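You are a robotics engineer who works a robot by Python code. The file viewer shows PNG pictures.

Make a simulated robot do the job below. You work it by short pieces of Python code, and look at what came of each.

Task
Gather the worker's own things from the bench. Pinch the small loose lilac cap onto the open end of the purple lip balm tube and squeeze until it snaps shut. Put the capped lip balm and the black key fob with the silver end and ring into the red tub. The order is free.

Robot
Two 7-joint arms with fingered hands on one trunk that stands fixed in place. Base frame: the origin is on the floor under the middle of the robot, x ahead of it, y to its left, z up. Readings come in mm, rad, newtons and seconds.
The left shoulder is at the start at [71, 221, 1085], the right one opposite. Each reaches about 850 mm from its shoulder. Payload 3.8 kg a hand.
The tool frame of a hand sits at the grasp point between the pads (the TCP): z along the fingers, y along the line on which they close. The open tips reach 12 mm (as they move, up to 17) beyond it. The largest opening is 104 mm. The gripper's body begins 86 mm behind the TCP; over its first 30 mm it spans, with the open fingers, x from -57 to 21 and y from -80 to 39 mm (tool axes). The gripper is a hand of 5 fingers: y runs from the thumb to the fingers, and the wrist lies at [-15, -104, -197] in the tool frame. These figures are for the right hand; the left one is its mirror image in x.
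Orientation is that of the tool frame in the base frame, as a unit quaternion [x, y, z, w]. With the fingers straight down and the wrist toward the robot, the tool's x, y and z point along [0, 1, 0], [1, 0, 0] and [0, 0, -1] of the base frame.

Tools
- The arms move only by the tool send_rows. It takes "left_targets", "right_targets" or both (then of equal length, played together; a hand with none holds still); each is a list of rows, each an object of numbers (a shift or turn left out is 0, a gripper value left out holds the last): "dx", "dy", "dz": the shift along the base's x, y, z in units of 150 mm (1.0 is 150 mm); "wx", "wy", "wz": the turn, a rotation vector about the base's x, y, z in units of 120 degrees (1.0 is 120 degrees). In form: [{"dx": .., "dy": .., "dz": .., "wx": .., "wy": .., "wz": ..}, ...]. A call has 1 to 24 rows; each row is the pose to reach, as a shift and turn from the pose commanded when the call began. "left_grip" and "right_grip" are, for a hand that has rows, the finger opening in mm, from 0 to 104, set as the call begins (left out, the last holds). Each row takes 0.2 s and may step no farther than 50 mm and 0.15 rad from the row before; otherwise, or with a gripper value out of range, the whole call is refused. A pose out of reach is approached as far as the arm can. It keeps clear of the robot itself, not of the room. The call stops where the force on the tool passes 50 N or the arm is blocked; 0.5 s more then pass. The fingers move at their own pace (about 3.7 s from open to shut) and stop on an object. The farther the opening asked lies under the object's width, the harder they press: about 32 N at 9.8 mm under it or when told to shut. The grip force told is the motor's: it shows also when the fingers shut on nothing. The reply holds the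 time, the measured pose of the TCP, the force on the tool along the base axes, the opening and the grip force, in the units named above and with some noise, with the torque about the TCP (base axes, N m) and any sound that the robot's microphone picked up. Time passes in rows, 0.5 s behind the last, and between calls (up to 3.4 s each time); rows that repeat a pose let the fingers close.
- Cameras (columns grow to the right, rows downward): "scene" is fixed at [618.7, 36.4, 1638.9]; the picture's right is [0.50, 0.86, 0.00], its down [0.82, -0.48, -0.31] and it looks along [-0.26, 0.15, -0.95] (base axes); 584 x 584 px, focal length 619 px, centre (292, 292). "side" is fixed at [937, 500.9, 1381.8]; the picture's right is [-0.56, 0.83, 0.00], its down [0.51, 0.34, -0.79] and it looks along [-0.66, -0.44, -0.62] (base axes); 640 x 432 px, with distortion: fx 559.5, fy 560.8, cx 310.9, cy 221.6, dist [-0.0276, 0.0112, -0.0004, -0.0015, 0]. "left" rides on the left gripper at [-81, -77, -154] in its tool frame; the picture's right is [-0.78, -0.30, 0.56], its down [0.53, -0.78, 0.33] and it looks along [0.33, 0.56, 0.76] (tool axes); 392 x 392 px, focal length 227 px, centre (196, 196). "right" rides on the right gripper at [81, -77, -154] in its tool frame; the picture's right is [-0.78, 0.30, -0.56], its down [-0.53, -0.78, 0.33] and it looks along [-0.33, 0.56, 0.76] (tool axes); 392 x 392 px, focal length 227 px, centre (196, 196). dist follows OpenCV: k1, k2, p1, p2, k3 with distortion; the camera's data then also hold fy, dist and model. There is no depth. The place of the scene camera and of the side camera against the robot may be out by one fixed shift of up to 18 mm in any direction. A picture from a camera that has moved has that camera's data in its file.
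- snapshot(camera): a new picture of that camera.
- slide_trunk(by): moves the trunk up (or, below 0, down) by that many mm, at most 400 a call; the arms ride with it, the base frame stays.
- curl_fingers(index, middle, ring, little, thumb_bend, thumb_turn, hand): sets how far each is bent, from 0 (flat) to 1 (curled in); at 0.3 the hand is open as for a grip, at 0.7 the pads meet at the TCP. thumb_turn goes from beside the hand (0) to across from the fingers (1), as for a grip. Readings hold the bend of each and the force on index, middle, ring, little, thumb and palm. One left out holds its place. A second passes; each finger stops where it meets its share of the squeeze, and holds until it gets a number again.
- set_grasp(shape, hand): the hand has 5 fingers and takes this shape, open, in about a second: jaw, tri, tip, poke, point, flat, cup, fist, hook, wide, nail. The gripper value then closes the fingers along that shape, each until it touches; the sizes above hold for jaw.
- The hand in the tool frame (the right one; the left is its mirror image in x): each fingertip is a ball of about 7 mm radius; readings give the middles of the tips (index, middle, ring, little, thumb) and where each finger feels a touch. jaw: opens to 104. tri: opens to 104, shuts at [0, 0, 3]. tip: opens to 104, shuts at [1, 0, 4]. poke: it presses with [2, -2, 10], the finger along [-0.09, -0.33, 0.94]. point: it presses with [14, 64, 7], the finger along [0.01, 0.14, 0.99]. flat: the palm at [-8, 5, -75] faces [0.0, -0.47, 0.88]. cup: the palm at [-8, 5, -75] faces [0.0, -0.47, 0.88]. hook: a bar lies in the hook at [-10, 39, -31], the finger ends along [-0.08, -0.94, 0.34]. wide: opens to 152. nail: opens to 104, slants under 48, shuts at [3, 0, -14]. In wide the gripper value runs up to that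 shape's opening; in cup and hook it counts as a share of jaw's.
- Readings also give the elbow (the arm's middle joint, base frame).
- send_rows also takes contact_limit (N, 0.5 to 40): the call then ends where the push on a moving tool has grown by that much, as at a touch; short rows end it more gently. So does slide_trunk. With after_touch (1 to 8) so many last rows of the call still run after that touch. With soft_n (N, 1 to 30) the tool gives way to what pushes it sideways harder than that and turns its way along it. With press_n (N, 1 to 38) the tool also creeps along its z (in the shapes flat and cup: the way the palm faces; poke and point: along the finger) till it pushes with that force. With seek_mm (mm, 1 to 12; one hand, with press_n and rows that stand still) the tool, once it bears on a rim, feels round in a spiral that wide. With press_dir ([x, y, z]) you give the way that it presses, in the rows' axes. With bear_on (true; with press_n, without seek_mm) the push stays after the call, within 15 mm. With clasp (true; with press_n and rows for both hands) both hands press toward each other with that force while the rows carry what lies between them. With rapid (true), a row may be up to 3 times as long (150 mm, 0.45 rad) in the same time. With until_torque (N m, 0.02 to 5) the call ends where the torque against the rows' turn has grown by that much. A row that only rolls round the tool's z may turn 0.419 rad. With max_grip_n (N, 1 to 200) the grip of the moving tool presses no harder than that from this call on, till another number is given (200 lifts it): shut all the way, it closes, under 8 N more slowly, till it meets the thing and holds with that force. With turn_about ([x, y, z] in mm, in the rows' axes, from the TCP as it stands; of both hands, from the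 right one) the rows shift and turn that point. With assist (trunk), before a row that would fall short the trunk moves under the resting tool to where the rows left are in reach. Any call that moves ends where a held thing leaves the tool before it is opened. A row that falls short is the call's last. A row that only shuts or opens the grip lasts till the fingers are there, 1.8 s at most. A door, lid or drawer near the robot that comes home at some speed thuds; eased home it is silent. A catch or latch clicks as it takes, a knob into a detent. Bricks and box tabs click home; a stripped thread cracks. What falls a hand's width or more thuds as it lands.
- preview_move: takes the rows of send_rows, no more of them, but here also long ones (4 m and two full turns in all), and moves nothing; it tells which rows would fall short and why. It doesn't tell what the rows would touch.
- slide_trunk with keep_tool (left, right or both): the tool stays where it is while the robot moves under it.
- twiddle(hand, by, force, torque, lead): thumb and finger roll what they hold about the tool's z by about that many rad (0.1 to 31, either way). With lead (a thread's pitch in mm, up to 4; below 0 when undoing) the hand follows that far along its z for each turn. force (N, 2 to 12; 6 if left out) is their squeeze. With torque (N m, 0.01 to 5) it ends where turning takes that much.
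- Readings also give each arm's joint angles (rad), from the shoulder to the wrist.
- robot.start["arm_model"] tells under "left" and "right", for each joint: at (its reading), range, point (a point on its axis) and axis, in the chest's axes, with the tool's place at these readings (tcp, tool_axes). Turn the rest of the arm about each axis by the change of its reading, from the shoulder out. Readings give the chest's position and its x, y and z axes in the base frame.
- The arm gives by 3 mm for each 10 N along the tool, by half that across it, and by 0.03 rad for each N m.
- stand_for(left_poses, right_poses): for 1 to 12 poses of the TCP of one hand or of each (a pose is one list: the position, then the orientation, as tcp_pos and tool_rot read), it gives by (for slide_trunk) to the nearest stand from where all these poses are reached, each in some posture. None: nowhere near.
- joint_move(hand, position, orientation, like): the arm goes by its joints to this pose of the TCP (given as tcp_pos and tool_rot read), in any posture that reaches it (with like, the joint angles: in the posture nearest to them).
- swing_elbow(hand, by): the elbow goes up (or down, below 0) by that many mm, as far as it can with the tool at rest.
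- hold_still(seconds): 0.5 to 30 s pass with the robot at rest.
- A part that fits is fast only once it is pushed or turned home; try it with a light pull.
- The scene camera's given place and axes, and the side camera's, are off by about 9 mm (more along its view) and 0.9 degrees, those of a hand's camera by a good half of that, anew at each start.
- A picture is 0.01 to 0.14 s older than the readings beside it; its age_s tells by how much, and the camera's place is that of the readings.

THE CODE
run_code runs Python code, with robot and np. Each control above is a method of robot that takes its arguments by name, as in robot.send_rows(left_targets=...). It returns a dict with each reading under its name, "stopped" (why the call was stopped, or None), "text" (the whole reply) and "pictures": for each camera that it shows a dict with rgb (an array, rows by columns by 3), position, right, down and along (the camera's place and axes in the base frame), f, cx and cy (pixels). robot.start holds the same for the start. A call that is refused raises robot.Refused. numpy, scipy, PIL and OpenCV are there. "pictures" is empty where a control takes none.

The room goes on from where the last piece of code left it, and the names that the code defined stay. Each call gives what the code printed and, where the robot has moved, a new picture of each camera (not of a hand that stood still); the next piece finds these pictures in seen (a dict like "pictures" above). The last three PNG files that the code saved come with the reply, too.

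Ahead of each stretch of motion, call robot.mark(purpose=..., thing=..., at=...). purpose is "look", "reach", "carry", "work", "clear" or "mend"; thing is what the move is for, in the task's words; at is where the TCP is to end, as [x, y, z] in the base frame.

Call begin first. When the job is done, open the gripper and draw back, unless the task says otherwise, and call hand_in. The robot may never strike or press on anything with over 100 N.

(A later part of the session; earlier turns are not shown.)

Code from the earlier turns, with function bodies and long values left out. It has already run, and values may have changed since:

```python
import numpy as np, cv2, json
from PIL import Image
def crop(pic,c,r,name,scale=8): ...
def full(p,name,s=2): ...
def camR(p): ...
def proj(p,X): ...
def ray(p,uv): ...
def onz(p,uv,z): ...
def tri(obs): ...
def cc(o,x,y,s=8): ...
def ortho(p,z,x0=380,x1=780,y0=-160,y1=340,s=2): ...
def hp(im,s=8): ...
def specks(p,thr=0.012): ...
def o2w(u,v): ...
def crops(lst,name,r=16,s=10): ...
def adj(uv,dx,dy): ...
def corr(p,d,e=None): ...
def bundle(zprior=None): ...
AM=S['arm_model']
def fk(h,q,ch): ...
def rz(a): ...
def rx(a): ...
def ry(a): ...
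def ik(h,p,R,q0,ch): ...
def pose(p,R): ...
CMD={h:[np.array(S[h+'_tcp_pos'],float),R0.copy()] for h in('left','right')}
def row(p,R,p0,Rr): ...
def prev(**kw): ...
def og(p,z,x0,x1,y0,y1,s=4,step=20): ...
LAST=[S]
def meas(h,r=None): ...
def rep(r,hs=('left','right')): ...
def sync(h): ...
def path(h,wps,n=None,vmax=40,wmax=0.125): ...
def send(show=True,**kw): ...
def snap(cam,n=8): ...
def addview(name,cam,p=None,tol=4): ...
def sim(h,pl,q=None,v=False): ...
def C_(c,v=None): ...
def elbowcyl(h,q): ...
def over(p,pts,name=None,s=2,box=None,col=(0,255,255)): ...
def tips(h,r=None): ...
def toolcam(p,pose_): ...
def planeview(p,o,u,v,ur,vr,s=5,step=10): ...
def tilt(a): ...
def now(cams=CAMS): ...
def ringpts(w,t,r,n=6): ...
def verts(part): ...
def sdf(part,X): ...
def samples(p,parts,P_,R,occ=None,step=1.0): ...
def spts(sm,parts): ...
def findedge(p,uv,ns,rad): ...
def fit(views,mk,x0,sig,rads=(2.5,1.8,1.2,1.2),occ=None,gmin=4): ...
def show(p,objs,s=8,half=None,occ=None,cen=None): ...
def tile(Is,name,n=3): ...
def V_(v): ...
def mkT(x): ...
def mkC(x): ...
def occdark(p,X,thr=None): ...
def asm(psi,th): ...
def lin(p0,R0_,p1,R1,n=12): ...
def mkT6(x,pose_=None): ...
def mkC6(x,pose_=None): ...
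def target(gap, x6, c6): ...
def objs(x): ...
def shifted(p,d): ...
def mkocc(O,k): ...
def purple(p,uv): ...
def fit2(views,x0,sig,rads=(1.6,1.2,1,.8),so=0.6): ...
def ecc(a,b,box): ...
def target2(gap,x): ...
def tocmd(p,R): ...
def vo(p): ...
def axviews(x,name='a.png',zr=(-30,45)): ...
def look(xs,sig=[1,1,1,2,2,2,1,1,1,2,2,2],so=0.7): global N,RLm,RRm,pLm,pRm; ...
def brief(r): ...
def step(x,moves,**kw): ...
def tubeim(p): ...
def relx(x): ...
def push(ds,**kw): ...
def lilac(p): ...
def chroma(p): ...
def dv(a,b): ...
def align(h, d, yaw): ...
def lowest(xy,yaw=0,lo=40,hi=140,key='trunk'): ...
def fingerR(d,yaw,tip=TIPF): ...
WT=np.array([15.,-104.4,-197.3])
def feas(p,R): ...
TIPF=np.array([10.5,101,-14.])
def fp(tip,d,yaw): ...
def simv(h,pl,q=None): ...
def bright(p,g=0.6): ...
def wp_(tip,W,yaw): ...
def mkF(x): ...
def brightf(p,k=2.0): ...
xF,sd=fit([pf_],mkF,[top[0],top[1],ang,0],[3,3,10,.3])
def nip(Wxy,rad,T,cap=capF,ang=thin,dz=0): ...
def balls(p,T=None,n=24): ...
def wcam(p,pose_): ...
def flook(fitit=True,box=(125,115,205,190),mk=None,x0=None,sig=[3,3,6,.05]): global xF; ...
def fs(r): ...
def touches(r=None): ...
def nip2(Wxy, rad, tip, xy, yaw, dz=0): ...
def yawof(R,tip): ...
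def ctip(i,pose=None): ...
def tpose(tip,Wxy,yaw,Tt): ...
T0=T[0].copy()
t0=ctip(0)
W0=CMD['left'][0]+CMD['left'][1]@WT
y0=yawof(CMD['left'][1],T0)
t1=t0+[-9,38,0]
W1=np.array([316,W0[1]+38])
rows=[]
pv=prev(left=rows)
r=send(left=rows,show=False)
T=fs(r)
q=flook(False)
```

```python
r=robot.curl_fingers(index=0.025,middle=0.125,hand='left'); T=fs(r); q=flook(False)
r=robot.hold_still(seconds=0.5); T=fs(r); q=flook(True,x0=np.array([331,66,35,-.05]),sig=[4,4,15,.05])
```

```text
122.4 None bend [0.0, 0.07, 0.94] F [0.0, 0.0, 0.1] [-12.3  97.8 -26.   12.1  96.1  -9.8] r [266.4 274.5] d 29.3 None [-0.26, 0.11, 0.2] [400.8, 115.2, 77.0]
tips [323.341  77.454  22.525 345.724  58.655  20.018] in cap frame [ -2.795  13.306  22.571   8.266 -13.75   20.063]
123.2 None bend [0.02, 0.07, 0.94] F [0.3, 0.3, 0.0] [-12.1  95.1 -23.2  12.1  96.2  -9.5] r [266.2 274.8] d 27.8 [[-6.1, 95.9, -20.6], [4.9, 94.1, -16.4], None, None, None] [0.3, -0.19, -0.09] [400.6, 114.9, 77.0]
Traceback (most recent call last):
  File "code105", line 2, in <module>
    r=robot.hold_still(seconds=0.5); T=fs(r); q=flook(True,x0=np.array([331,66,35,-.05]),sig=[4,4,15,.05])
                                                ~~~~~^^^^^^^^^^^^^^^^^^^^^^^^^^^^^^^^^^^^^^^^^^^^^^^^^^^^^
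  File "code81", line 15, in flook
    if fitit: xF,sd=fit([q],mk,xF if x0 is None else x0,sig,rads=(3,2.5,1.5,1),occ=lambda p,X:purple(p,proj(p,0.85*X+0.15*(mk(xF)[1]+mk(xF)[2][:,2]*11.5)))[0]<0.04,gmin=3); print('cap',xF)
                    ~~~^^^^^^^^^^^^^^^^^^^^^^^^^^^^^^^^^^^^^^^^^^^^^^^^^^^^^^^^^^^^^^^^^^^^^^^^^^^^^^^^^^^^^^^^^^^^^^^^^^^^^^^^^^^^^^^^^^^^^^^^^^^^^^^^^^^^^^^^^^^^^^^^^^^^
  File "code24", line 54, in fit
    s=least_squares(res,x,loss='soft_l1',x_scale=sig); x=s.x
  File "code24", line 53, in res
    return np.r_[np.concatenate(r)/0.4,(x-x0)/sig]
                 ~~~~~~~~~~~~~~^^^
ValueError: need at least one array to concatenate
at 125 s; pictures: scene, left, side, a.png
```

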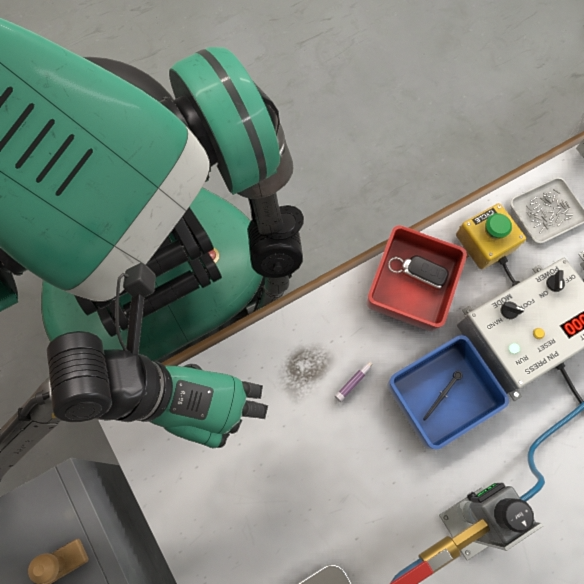

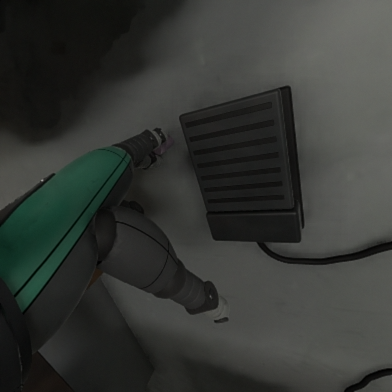

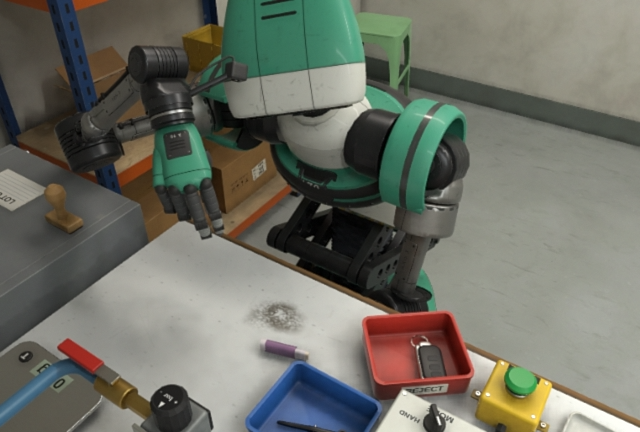

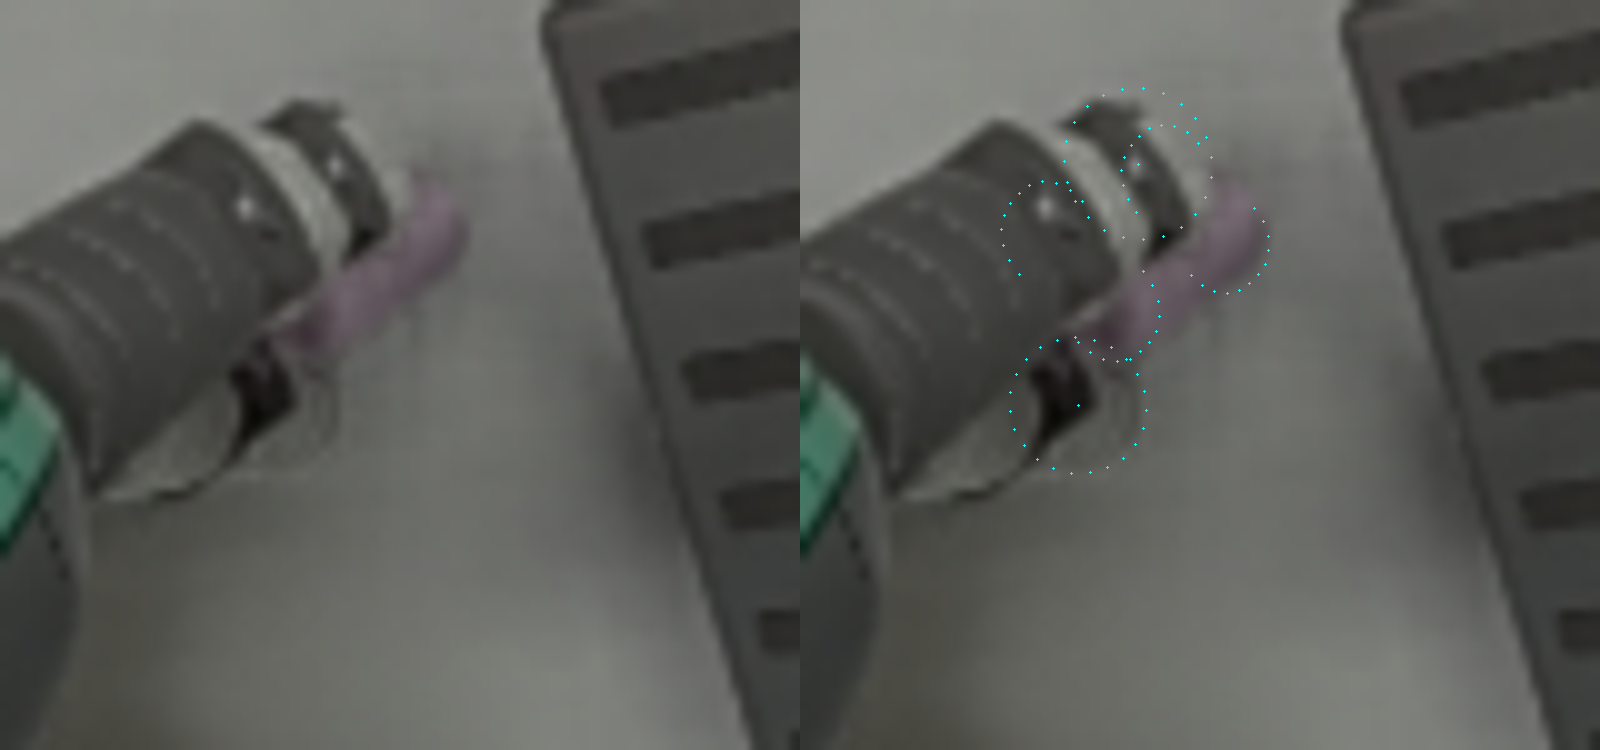

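```python
r=robot.hold_still(seconds=0.5); T=fs(r); q=flook(False)
```

```text
125.2 None bend [0.0, 0.1, 0.94] F [0.1, 0.0, 0.0] [-10.4  95.5 -24.1  12.1  90.5  -5.7] r [265.7 273.3] d 29.5 None [0.13, 0.24, 0.06] [400.7, 115.0, 77.0]
tips [326.642  76.873  23.419 351.731  61.527  21.216] in cap frame [ -0.144  11.255  23.464  14.92  -14.004  21.261]
at 125 s; pictures: scene, side, a.png
```

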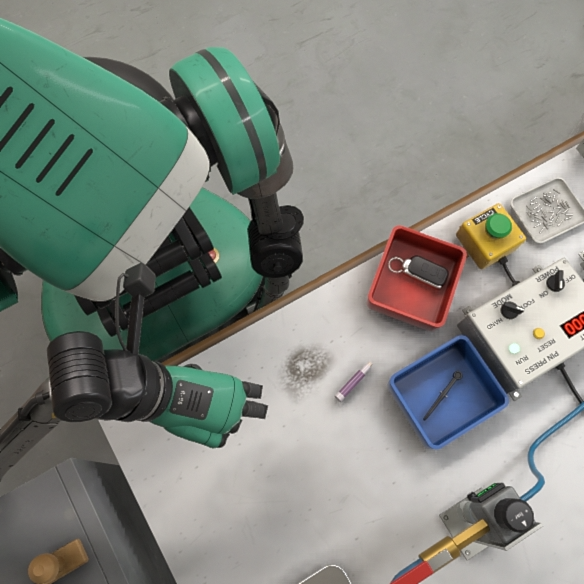

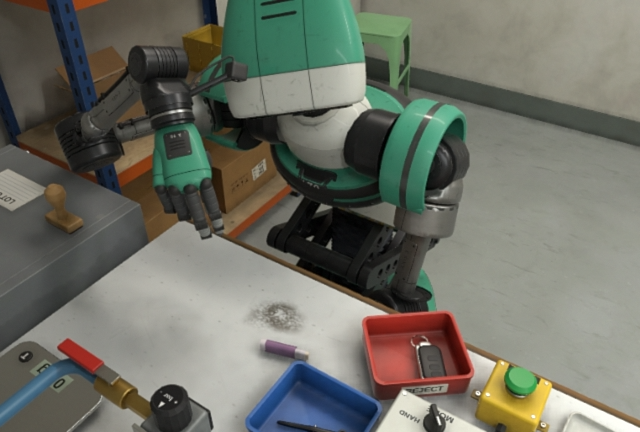

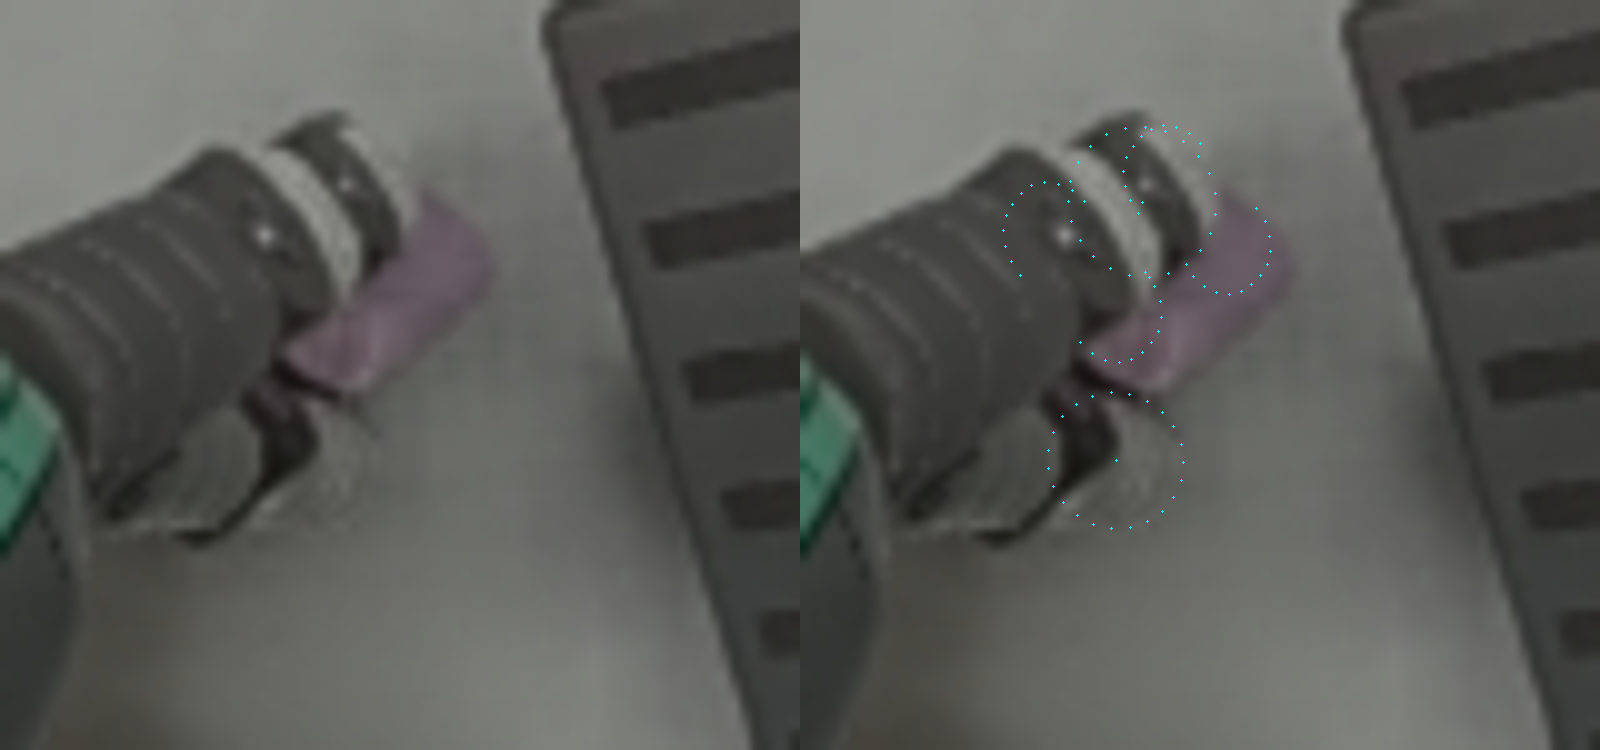

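```python
r=robot.curl_fingers(index=0.025,middle=0.145,hand='left'); T=fs(r)
q=flook(True,x0=np.array([338,68,55,-.05]),sig=[4,4,15,.05])
```

```text
126.3 None bend [0.0, 0.11, 0.94] F [0.1, 0.1, 0.0] [-12.1  98.1 -27.   11.3  90.6  -5.4] r [266.  273.6] d 32.7 None [0.1, -0.01, -0.11] [400.7, 115.0, 77.0]
fit [(43, 0.18)]
cap [335.595  68.254  41.969  -0.05 ]
tips [322.41   76.826  23.032 351.592  62.216  20.72 ] in cap frame [ -4.071  15.191  23.082   7.856 -15.187  20.77 ]
at 126 s; pictures: scene, side, a.png
```

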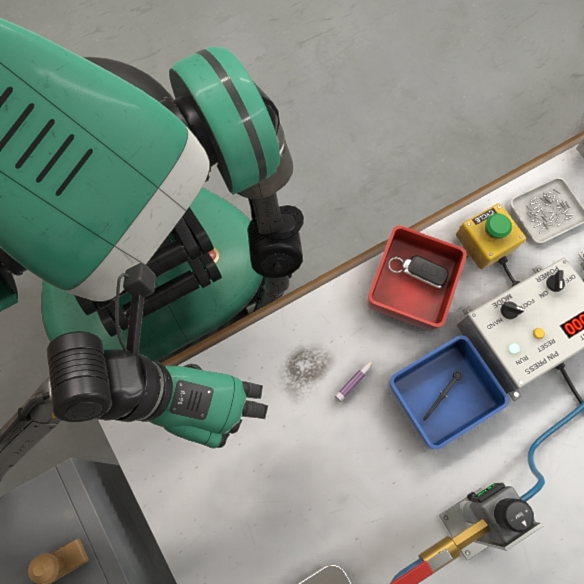

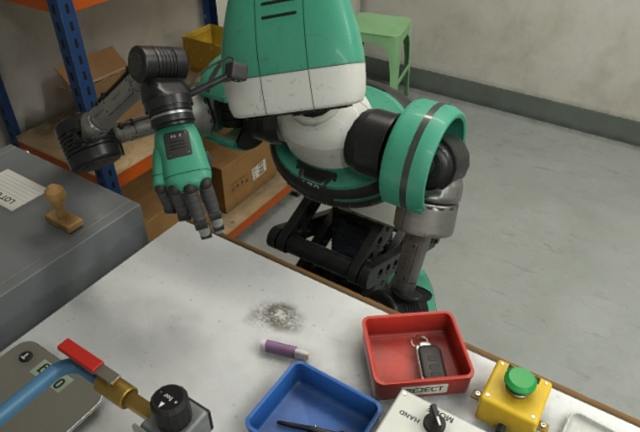

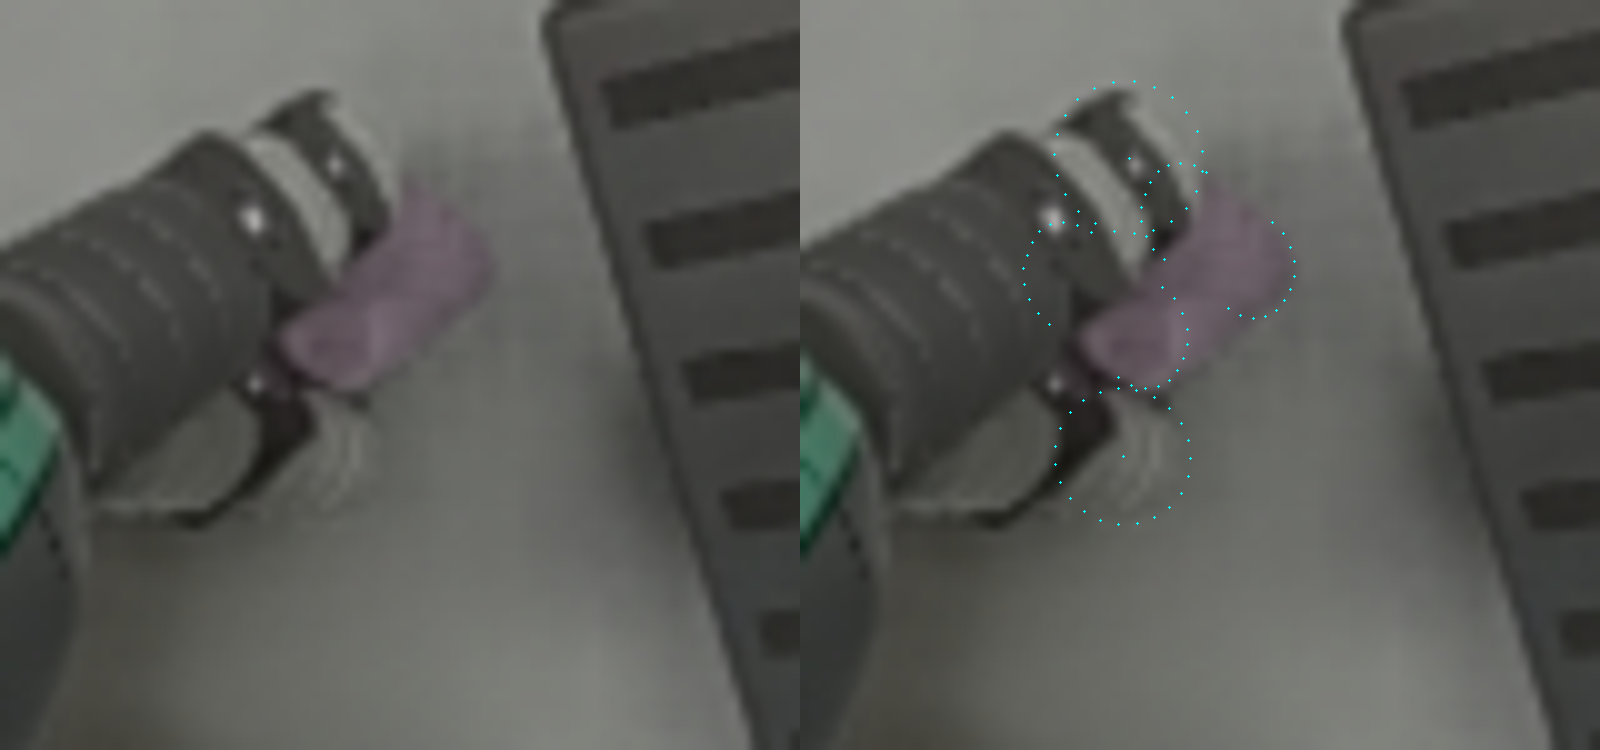

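```python
parts,P_,Rc=mkF(xF); want=P_+Rc@np.array([-0.5,14.4,0]); d=(want-tips('left')[0])[:2]; print(d)
y0=yawof(CMD['left'][1],T[0]); ixy=ctip(0)[:2]+d
pN,RN=nip2((316,118),622.0,T[0],ixy,y0); print(ctip(0),ctip(0,(pN,RN)),ctip(1,(pN,RN)))
rows=[(pN+[0,0,7],RN)]+lin(pN+[0,0,7],RN,pN,RN,4)
print(prev(left=rows))
r=send(left=rows,show=False,contact_limit=1.5); T=fs(r); print(r['left_joint angles']); q=flook()
```

```text
[3.184 1.8  ]
[322.635  76.886  24.176] [325.819  78.686  15.737] [355.433  65.036  13.081]
every row is in reach
left fingertips at the last pose, as now bent (base frame): [[327.0, 79.0, 15.0], [355.0, 65.0, 14.0], [377.0, 89.0, 118.0], [376.0, 77.0, 127.0], [436.0, 143.0, 113.0]]
left err [ 0.462  0.954 -0.463] [-0.072  0.466 -0.338]
128.2 None bend [0.0, 0.14, 0.94] F [0.1, 0.2, 0.0] [-12.3  99.2 -27.    9.2  85.8  -4.3] r [266.8 271. ] d 34.0 None None [402.9, 117.5, 71.8]
[0.845, -0.037, -1.829, 0.253, 0.0, -0.141, -0.836]
fit [(21, 0.33)]
cap [334.859  70.949  42.29   -0.05 ]
tips [324.934  79.708  15.108 357.641  70.364  15.279] in cap frame [ -1.448  13.158  15.159  16.46  -15.762  15.329]
at 128 s; pictures: scene, left, side, a.png
```

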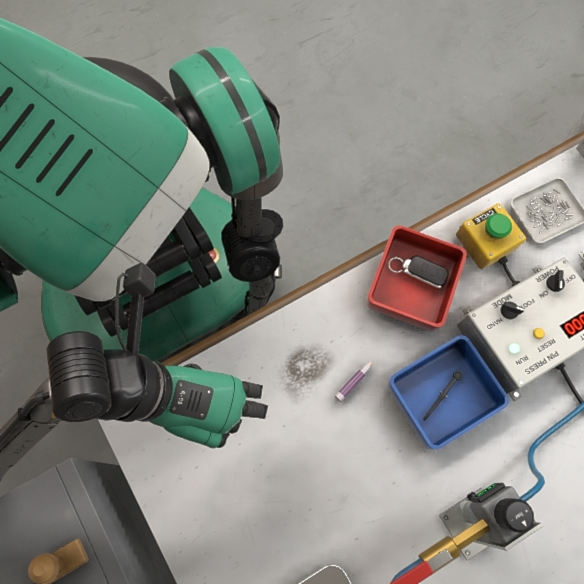

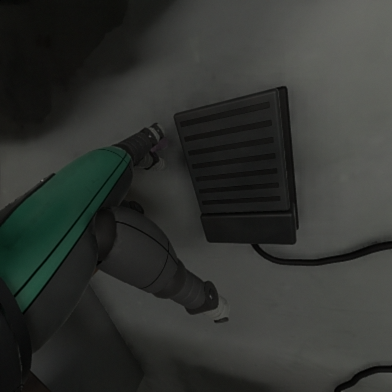

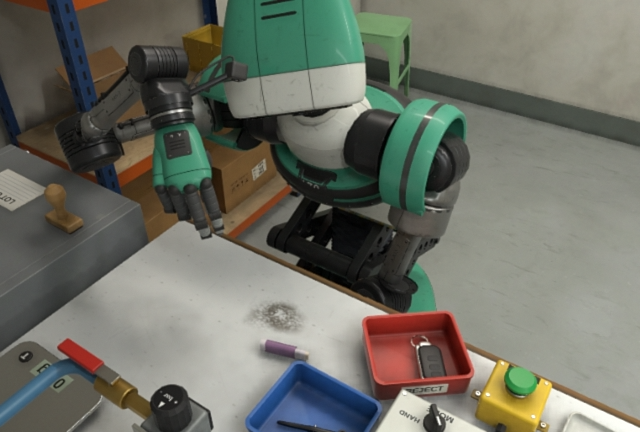

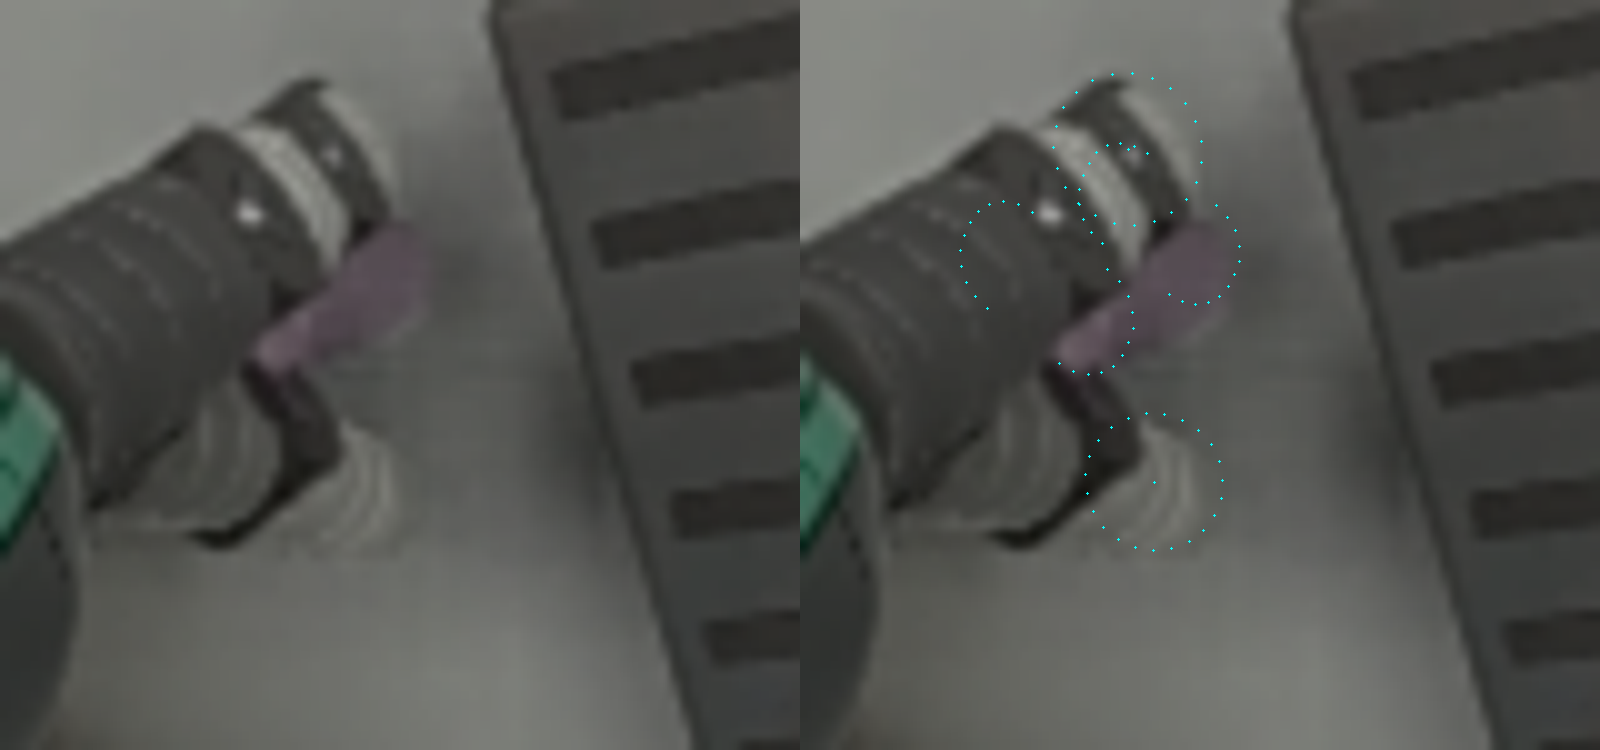

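```python
BOX=(125,115,205,190)
def pic(n=6): return over(bright(brightf(wcam(snap('left',n),meas('left')),1.8),.8),[],None,6,BOX)
ims=[]
r=robot.curl_fingers(middle=0.06,hand='left'); T=fs(r); print(touches()); ims.append(pic(3))
r=robot.hold_still(seconds=0.8); T=fs(r); print(touches()); ims.append(pic(3))
r=robot.hold_still(seconds=0.8); T=fs(r); print(touches()); ims.append(pic(6))
Image.fromarray(np.hstack(ims)).save('a.png')
```

```text
129.6 None bend [0.0, 0.08, 0.94] F [2.5, 3.0, 0.0] [-12.5  95.8 -23.6  12.3  94.   -7.5] r [266.5 274.6] d 29.6 [[-7.1, 91.7, -25.5], [4.9, 88.2, -23.7], None, None, None] [0.11, 0.09, 0.54] [402.9, 117.5, 71.7]
[[332.154  78.72   20.703]
 [340.213  70.005  25.015]]
130.3 None bend [0.0, 0.07, 0.94] F [2.1, 3.3, 0.0] [-12.9  97.6 -25.4  11.5  96.2 -11.5] r [266.7 273.4] d 28.1 [[-7.0, 93.9, -29.2], [4.9, 89.5, -27.6], None, None, None] [0.59, 0.64, 1.7] [403.1, 117.7, 71.7]
[[328.569  77.019  21.609]
 [336.94   68.789  26.681]]
131.2 None bend [0.0, 0.07, 0.94] F [2.1, 2.4, 0.0] [-12.9  97.6 -25.4  10.7  97.7  -9.9] r [266.7 275.6] d 28.2 [[-7.0, 94.4, -27.4], [5.0, 89.4, -26.5], None, None, None] [0.44, 0.23, 1.46] [402.9, 117.6, 71.7]
[[329.342  77.224  20.026]
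 [337.534  69.037  26.   ]]
at 131 s; pictures: scene, side, a.png
```

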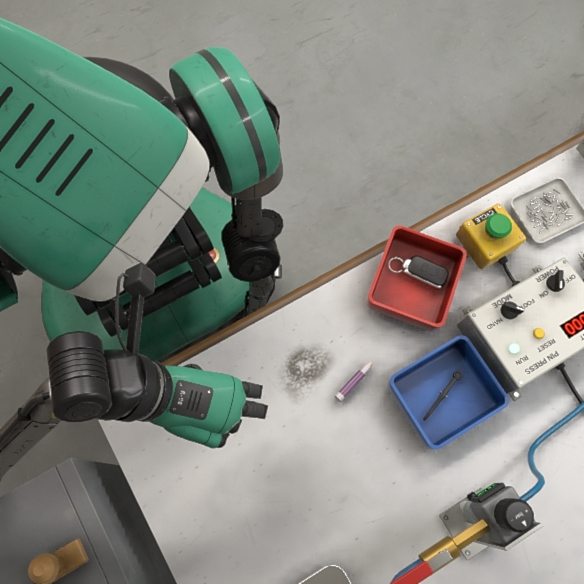

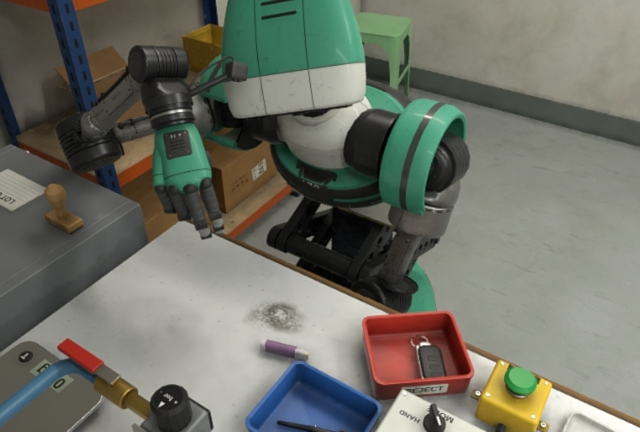

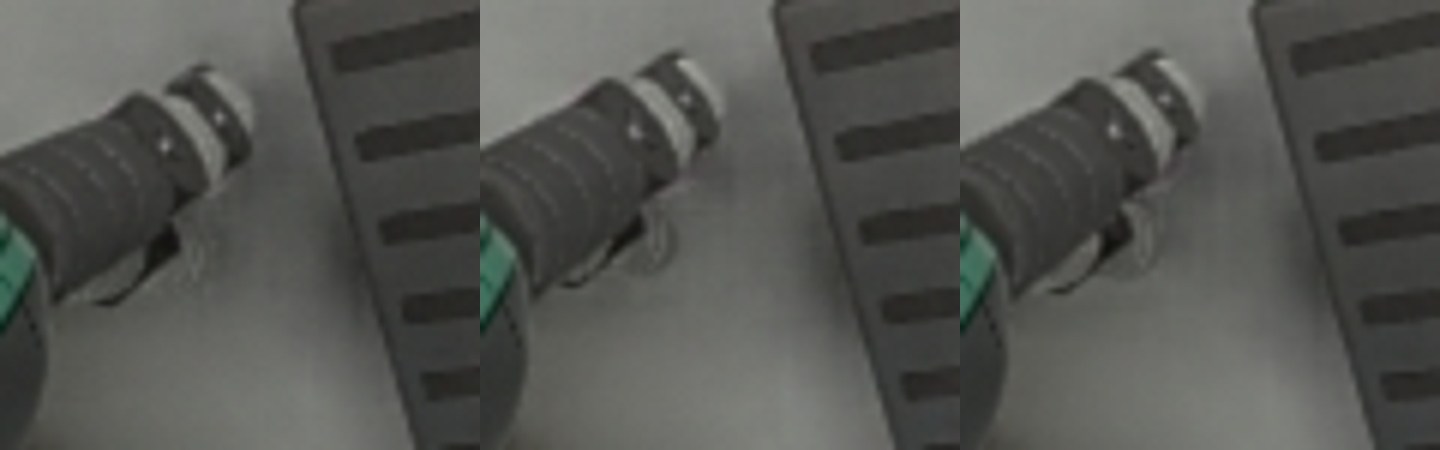

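```python
ims=[]
r=send(left=lin(*CMD['left'],CMD['left'][0]+[0,0,4],CMD['left'][1],3),show=False); T=fs(r); ims.append(pic(3))
for i in range(2):
    r=robot.hold_still(seconds=1.5); T=fs(r); ims.append(pic(3))
print(touches())
Image.fromarray(np.hstack(ims)).save('a.png')
```

```text
left err [ 0.762  0.254 -0.763] [-0.018  0.383 -0.211]
132.2 None bend [0.0, 0.07, 0.94] F [2.2, 2.3, 0.0] [-12.9  97.6 -25.4  11.2  96.9 -10.8] r [266.7 274.4] d 28.2 [[-7.5, 94.3, -27.4], [4.9, 90.5, -25.9], None, None, None] None [403.2, 116.8, 75.5]
133.7 None bend [0.0, 0.07, 0.94] F [2.2, 2.2, 0.1] [-12.9  97.6 -25.4  11.2  96.9 -10.8] r [266.7 274.4] d 28.2 [[-6.5, 94.0, -27.2], [4.9, 90.6, -25.7], None, None, None] [-0.05, 0.22, -0.12] [403.3, 116.6, 75.5]
135.2 None bend [0.0, 0.07, 0.94] F [2.2, 2.2, 0.0] [-12.9  97.6 -25.4  11.2  96.9 -10.8] r [266.7 274.4] d 28.2 [[-6.8, 93.8, -27.7], [4.2, 90.2, -26.2], None, None, None] [0.0, -0.01, -0.05] [403.3, 116.7, 75.5]
[[330.084  76.256  24.357]
 [337.58   68.431  28.691]]
at 135 s; pictures: scene, left, side, a.png
```

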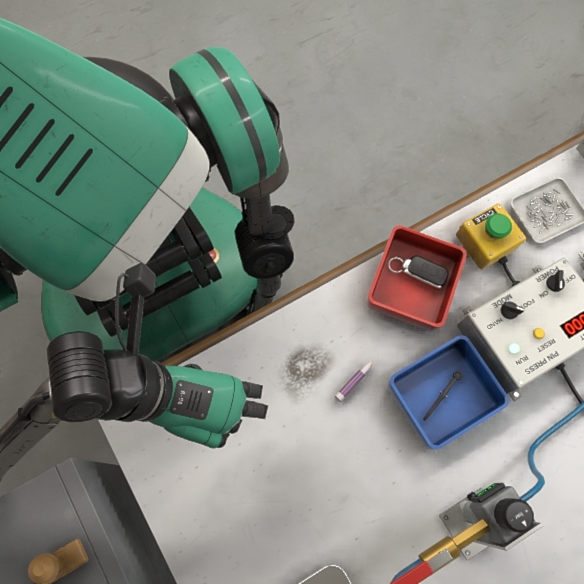

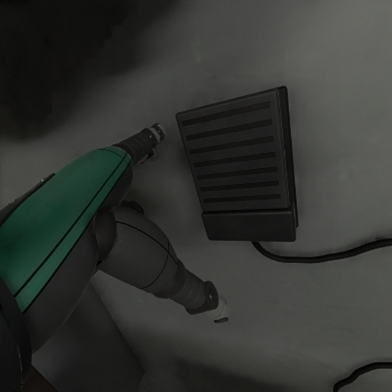

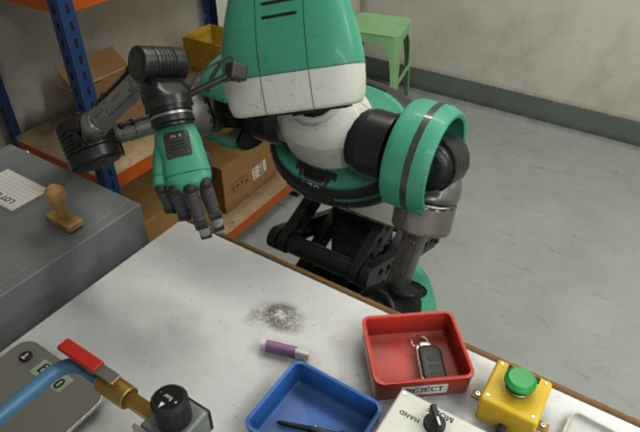

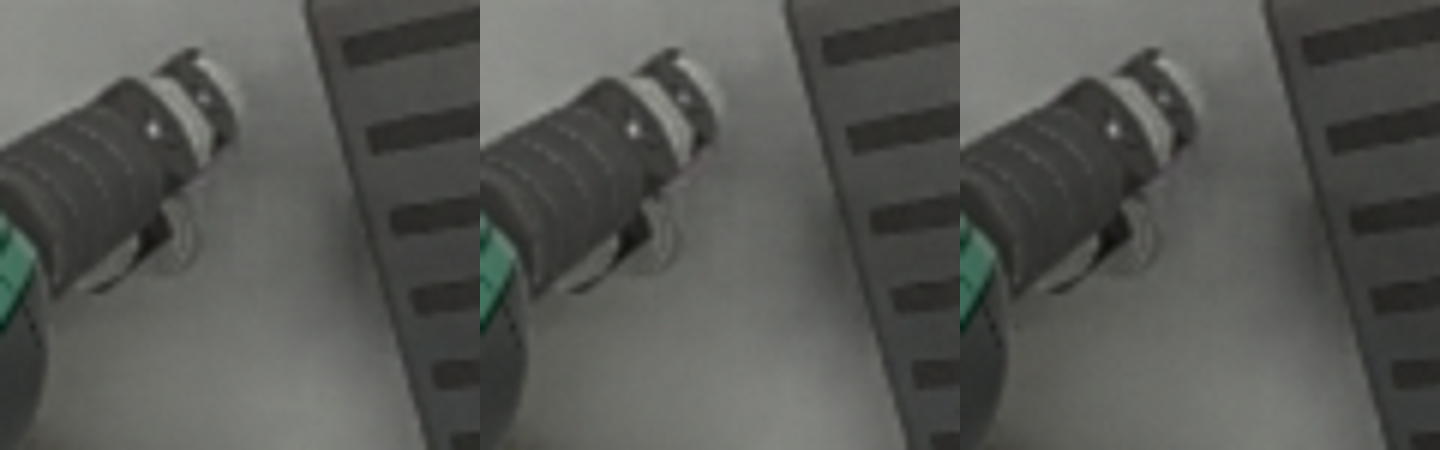

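```python
print(TIPF, WT)
RFLOOR=meas('left')[1].copy(); PFLOOR=meas('left')[0]-[0,0,3.8]
```

```text
[ 10.5 101.  -14. ] [  15.  -104.4 -197.3]
at 135 s; pictures: none, as the robot has not moved
```

```python
pc,Rc_=CMD['left']; dcur=Rc_@(TIPF-WT); print(pc+Rc_@TIPF,dcur/np.linalg.norm(dcur))
wps=[(pc+[0,3,45],Rc_),fp([330,105,95],[.04,-.17,-.98],145),fp([295,200,105],[-.03,-.12,-.99],130),fp([285,350,125],[.02,-.03,-.99],112),fp([260,470,190],[.03,0,-.99],90),fp([265,560,380],[.1,.05,-.98],55)]
rows=path('left',wps,n=24); print(prev(left=rows)); q1=simv('left',rows)
```

```text
[343.221  59.66   14.906] [ 0.099 -0.212 -0.972]
every row is in reach
left fingertips at the last pose, as now bent (base frame): [[250.0, 539.0, 387.0], [263.0, 563.0, 381.0], [240.0, 596.0, 487.0], [252.0, 598.0, 495.0], [176.0, 643.0, 484.0]]
[ 0.94  0.27 -1.83  0.87  0.01 -0.44 -0.85] 0.0 E [259. 271. 601.] W [316. 119. 314.] tip [343.  61.  47.] cam [295. 198. 243.]
[ 1.03  0.5  -1.86  1.24  0.16 -0.61 -0.9 ] 0.0 E [274. 335. 628.] W [319. 146. 363.] tip [333.  97.  92.] cam [288. 225. 295.]
[ 1.02  0.64 -1.85  1.35  0.23 -0.64 -0.85] 0.0 E [263. 372. 644.] W [310. 191. 373.] tip [312. 151. 101.] cam [262. 266. 311.]
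[ 1.    0.77 -1.83  1.4   0.29 -0.62 -0.78] 0.0 E [250. 403. 661.] W [301. 241. 379.] tip [294. 210. 106.] cam [238. 309. 322.]
[ 0.96  0.89 -1.79  1.42  0.26 -0.59 -0.68] 0.0 E [232. 430. 681.] W [290. 295. 386.] tip [290. 273. 112.] cam [218. 355. 330.]
[ 0.93  1.01 -1.75  1.44  0.26 -0.55 -0.58] 0.0 E [217. 453. 703.] W [282. 348. 397.] tip [286. 337. 122.] cam [202. 399. 343.]
[ 0.91  1.15 -1.73  1.46  0.31 -0.49 -0.5 ] 0.0 E [202. 475. 732.] W [270. 403. 418.] tip [277. 398. 142.] cam [183. 440. 364.]
[ 0.9   1.3  -1.72  1.51  0.4  -0.42 -0.43] 0.0 E [186. 494. 770.] W [255. 456. 451.] tip [263. 454. 175.] cam [163. 477. 397.]
[ 0.91  1.47 -1.71  1.61  0.52 -0.4  -0.38] 0.0 E [171. 508. 814.] W [247. 490. 494.] tip [260. 492. 219.] cam [153. 493. 438.]
[ 0.93  1.67 -1.68  1.74  0.72 -0.38 -0.4 ] 0.0 E [150. 514. 869.] W [240. 520. 552.] tip [261. 526. 278.] cam [150. 503. 494.]
[ 0.91  1.89 -1.61  1.88  0.99 -0.39 -0.49] 0.0 E [129. 507. 928.] W [237. 541. 619.] tip [263. 552. 345.] cam [154. 506. 559.]
[ 0.9   2.   -1.57  1.94  1.13 -0.4  -0.54] 0.0 E [120. 498. 958.] W [237. 546. 654.] tip [265. 560. 380.] cam [157. 504. 592.]
at 135 s; pictures: scene, side
```

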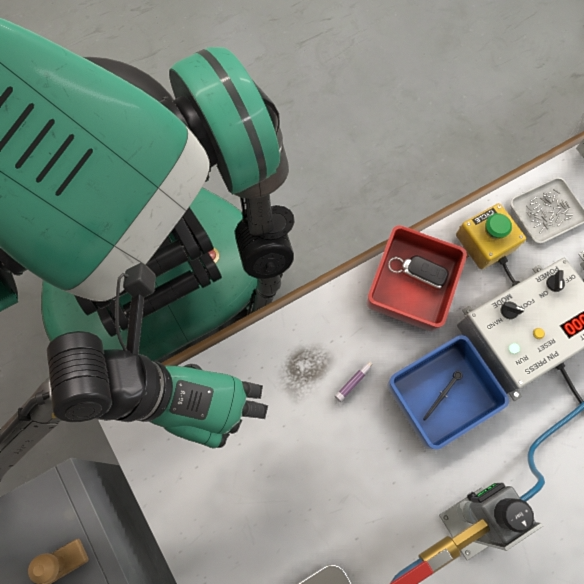

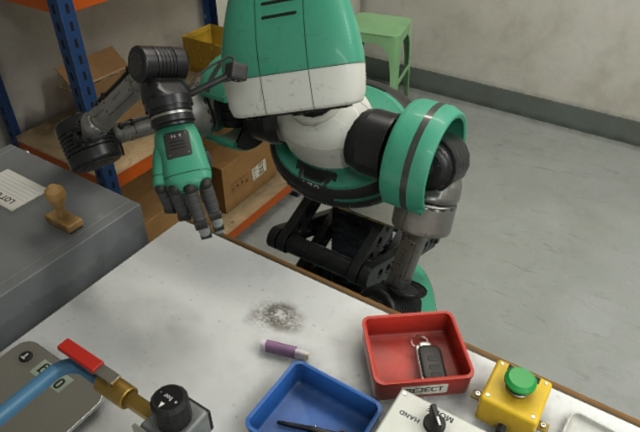

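```python
robot.mark(purpose="mend",thing="lilac cap",at=[float(v) for v in wps[-1][0]])
r=send(left=rows,show=False); T=fs(r); print(r['left_joint angles'],r['left_elbow'],r.get('sound'),[l for l in r['text'].split('\n') if 'sound' in l or 'heard' in l])
Image.fromarray(pic(4)).save('a.png')
```

```text
left err [-0.113 -0.965 -1.605] [-0.256 -0.04  -0.239]
140.3 None bend [0.0, 0.07, 0.94] F [2.2, 2.3, 0.1] [-12.9  97.6 -25.4  11.2  96.9 -10.8] r [266.7 274.4] d 28.2 [[-6.4, 93.5, -28.9], [5.2, 90.6, -26.1], None, None, None] None [203.4, 611.9, 441.1]
[0.998, 2.002, -1.634, 1.948, 1.138, -0.426, -0.583] [106.5, 499.4, 955.5] None []
at 140 s; pictures: scene, left, side, a.png
```

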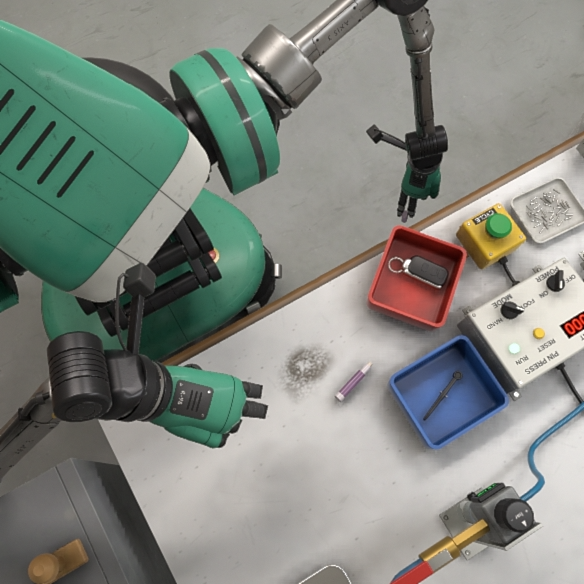

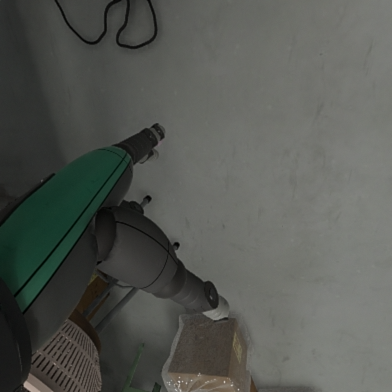

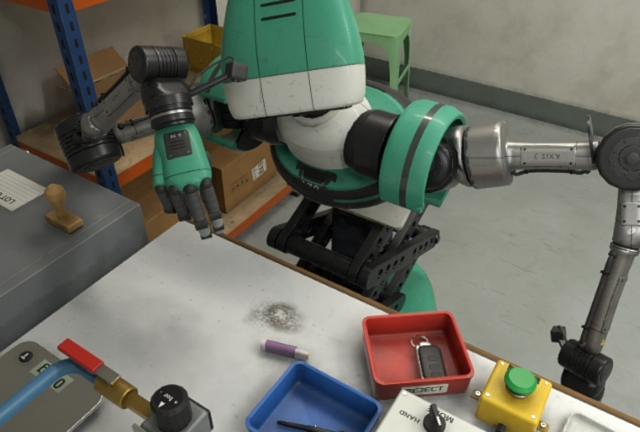

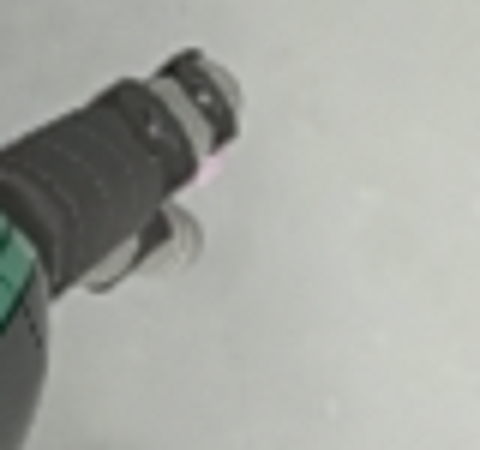

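```python
s=robot.start; print(s['chest position'],s['chest axes'],s['trunk travel left (down, up)'],s['left_joint angles'],s['right_joint angles'])
print(np.array(AM['left']['range']).T); print(np.array(AM['right']['range']).T)
c0=np.array(s['chest position']); a0=np.arcsin(s['chest axes'][2][0]); c1=np.array(LAST[0]['chest position']); a1=np.arcsin(LAST[0]['chest axes'][2][0]); H0=s['trunk travel left (down, up)'][0]
def chest(h):
    u=h/H0; a=a1+(a0-a1)*u; return (c1+(c0-c1)*u, [[np.cos(a),0,-np.sin(a)],[0,1,0],[np.sin(a),0,np.cos(a)]])
capt=RFLOOR.T@(np.array([333.6,72.6,0])-PFLOOR); print('mouth in tool',capt, RFLOOR.T@[0,0,1])
def setpose(xy,phi,dz=0):
    R=rz(phi)@RFLOOR; return np.array([*xy,750.2+dz])-R@capt,R
for h in (70,150,215,300):
  for phi in (40,70,100,130,150):
    p,R=setpose((485,185),phi); q,e=ik('left',p,R,np.array([-1.,1.,-.3,1.8,0,0,0]),chest(h)); print(h,phi,q.round(2),round(e,1),fk('left',q,chest(h))[2][3].round())
```

```text
[31.4, 0.6, 1093.1] [[0.9769, 0.0, -0.2137], [0.0, 1.0, -0.0001], [0.2137, 0.0001, 0.9769]] [-170.0, 287.0] [0.885, 0.997, 0.045, 2.334, 1.176, -2.004, 0.668] [1.805, 0.691, -0.922, 2.213, 1.295, -2.011, 1.304]
[[-1.152 -0.401 -2.566  0.035 -2.862 -2.007 -3.002]
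 [ 2.967  2.566  2.566  2.513  2.862  2.007  3.002]]
[[-1.152 -0.401 -2.566  0.035 -2.862 -2.007 -3.002]
 [ 2.967  2.566  2.566  2.513  2.862  2.007  3.002]]
mouth in tool [ -7.238 108.349 -12.323] [ 0.247 -0.719 -0.649]
70 40 [ 0.9   2.57  0.34  2.12 -0.67  1.27  1.75] 0.0 [ 157.  373. 1030.]
70 70 [ 0.87  2.57  0.43  2.13 -0.73  1.42  2.35] 0.0 [ 164.  371. 1032.]
70 100 [ 0.78  2.57  0.55  2.1  -0.71  1.6   2.93] 0.0 [ 186.  368. 1035.]
70 130 [ 0.88  2.57  0.36  2.06 -0.52  1.61  3.  ] 76.7 [ 163.  372. 1031.]
70 150 [-1.15  0.6   2.57  2.51 -0.49  1.38  3.  ] 221.3 [-31. 400. 863.]
150 40 [ 1.13  2.57  0.46  1.89 -0.57  1.57  1.7 ] 0.0 [174. 370. 928.]
150 70 [-1.15 -0.4   2.57  2.47  0.27  1.26  0.78] 193.9 [-18. 123. 811.]
150 100 [ 1.01  2.57  0.66  1.87 -0.62  1.9   2.86] 0.0 [202. 366. 934.]
150 130 [-0.62  1.54  2.57  2.24 -0.98  2.01  3.  ] 220.5 [230. 514. 705.]
150 150 [-1.15  0.25  2.57  2.38 -0.13  1.52  3.  ] 240.4 [-21. 310. 813.]
215 40 [-1.15 -0.4   2.57  2.24  0.42  1.42  0.32] 180.4 [ 30. 123. 759.]
215 70 [-1.15 -0.4   2.57  2.15  0.32  1.49  0.85] 186.4 [ 30. 123. 759.]
215 100 [-1.15 -0.4   2.57  2.08  0.24  1.61  1.44] 203.4 [ 30. 123. 759.]
215 130 [-1.15  0.34 -2.57  2.14 -0.36  1.78 -3.  ] 183.0 [ 25. 304. 762.]
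215 150 [-1.15 -0.06 -2.57  2.06 -0.19  1.8  -3.  ] 185.3 [ 17. 189. 767.]
300 40 [-0.72  2.2  -2.57  2.19 -0.78  2.01 -3.  ] 327.5 [454. 468. 475.]
300 70 [-1.15  1.04 -2.52  1.98 -0.58  1.83 -3.  ] 264.1 [185. 466. 615.]
300 100 [-1.15  0.73 -2.57  1.85 -0.46  1.95 -3.  ] 208.0 [133. 404. 659.]
300 130 [-1.15  0.4  -2.57  1.77 -0.41  2.01 -3.  ] 180.0 [ 98. 322. 688.]
300 150 [-1.15  0.2  -2.57  1.74 -0.38  2.01 -2.99] 186.7 [ 87. 263. 697.]
at 140 s; pictures: none, as the robot has not moved
```

```python
H0=170.
def chain(h,poses,q,ch,name=''):
    p0,R0_,_=fk(h,q,ch); out=[]
    for p,R in poses:
        em=0
        for a,B in lin(p0,R0_,p,R,10): q,e=ik(h,a,B,q,ch); em=max(em,e)
        J=fk(h,q,ch)[2]; print('  ',name,h,q.round(2),'err',round(em,1),'E',J[3].round(),'W',J[5].round()); p0,R0_=np.array(p,float),R
    return q
qL=np.array(LAST[0]['left_joint angles']); qR=np.array(LAST[0]['right_joint angles'])
for h in (70,120,170):
  print('trunk',h)
  for phi in (70,100,130,150):
    q=qL; ch=chest(h); p0,R0_,_=fk('left',q,ch)
    for p,R in [fp([300,600,700],[.25,.05,-.96],35),fp([340,550,850],[.42,.05,-.9],25)]:
        for a,B in lin(p0,R0_,p,R,8): q,e=ik('left',a,B,q,ch)
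        p0,R0_=p,R
    chain('left',[setpose((485,185),phi)],q,ch,str(phi))
```

```text
trunk 70
   70 left [ 0.05  2.45  0.47  2.23  1.89 -1.11 -0.44] err 0.0 E [ 225.  397. 1168.] W [ 437.  186. 1029.]
   100 left [ 0.03  2.57  0.51  2.2   2.04 -1.21  0.05] err 0.0 E [ 237.  369. 1183.] W [ 442.  162. 1029.]
   130 left [-0.09  2.57  0.62  2.12  2.15 -1.36  0.55] err 0.0 E [ 262.  366. 1170.] W [ 460.  144. 1029.]
   150 left [-0.16  2.57  0.67  2.06  2.23 -1.42  0.87] err 0.0 E [ 277.  365. 1160.] W [ 475.  138. 1029.]
trunk 120
   70 left [-0.27  2.48  0.48  2.17  1.72 -1.01 -0.34] err 0.0 E [ 248.  389. 1207.] W [ 437.  186. 1029.]
   100 left [-0.31  2.57  0.53  2.13  1.86 -1.14  0.15] err 0.0 E [ 263.  368. 1212.] W [ 442.  162. 1029.]
   130 left [-0.42  2.57  0.64  2.05  1.98 -1.29  0.62] err 0.0 E [ 282.  366. 1195.] W [ 460.  144. 1029.]
   150 left [-0.49  2.57  0.71  1.99  2.07 -1.35  0.92] err 0.0 E [ 294.  365. 1183.] W [ 475.  138. 1029.]
trunk 170
   70 left [ 1.17  0.94 -1.05  2.06  0.95 -1.77 -0.53] err 0.0 E [235. 443. 986.] W [ 437.  186. 1029.]
   100 left [ 1.18  0.85 -1.05  2.02  0.98 -1.96  0.02] err 0.0 E [252. 425. 976.] W [ 442.  162. 1029.]
   130 left [ 1.31  0.8  -1.19  1.94  1.17 -2.01  0.61] err 0.0 E [273. 413. 992.] W [ 460.  144. 1029.]
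   150 left [ 1.35  0.76 -1.22  1.87  1.29 -2.01  0.97] err 0.0 E [283. 403. 997.] W [ 475.  138. 1029.]
at 140 s; pictures: none, as the robot has not moved
```

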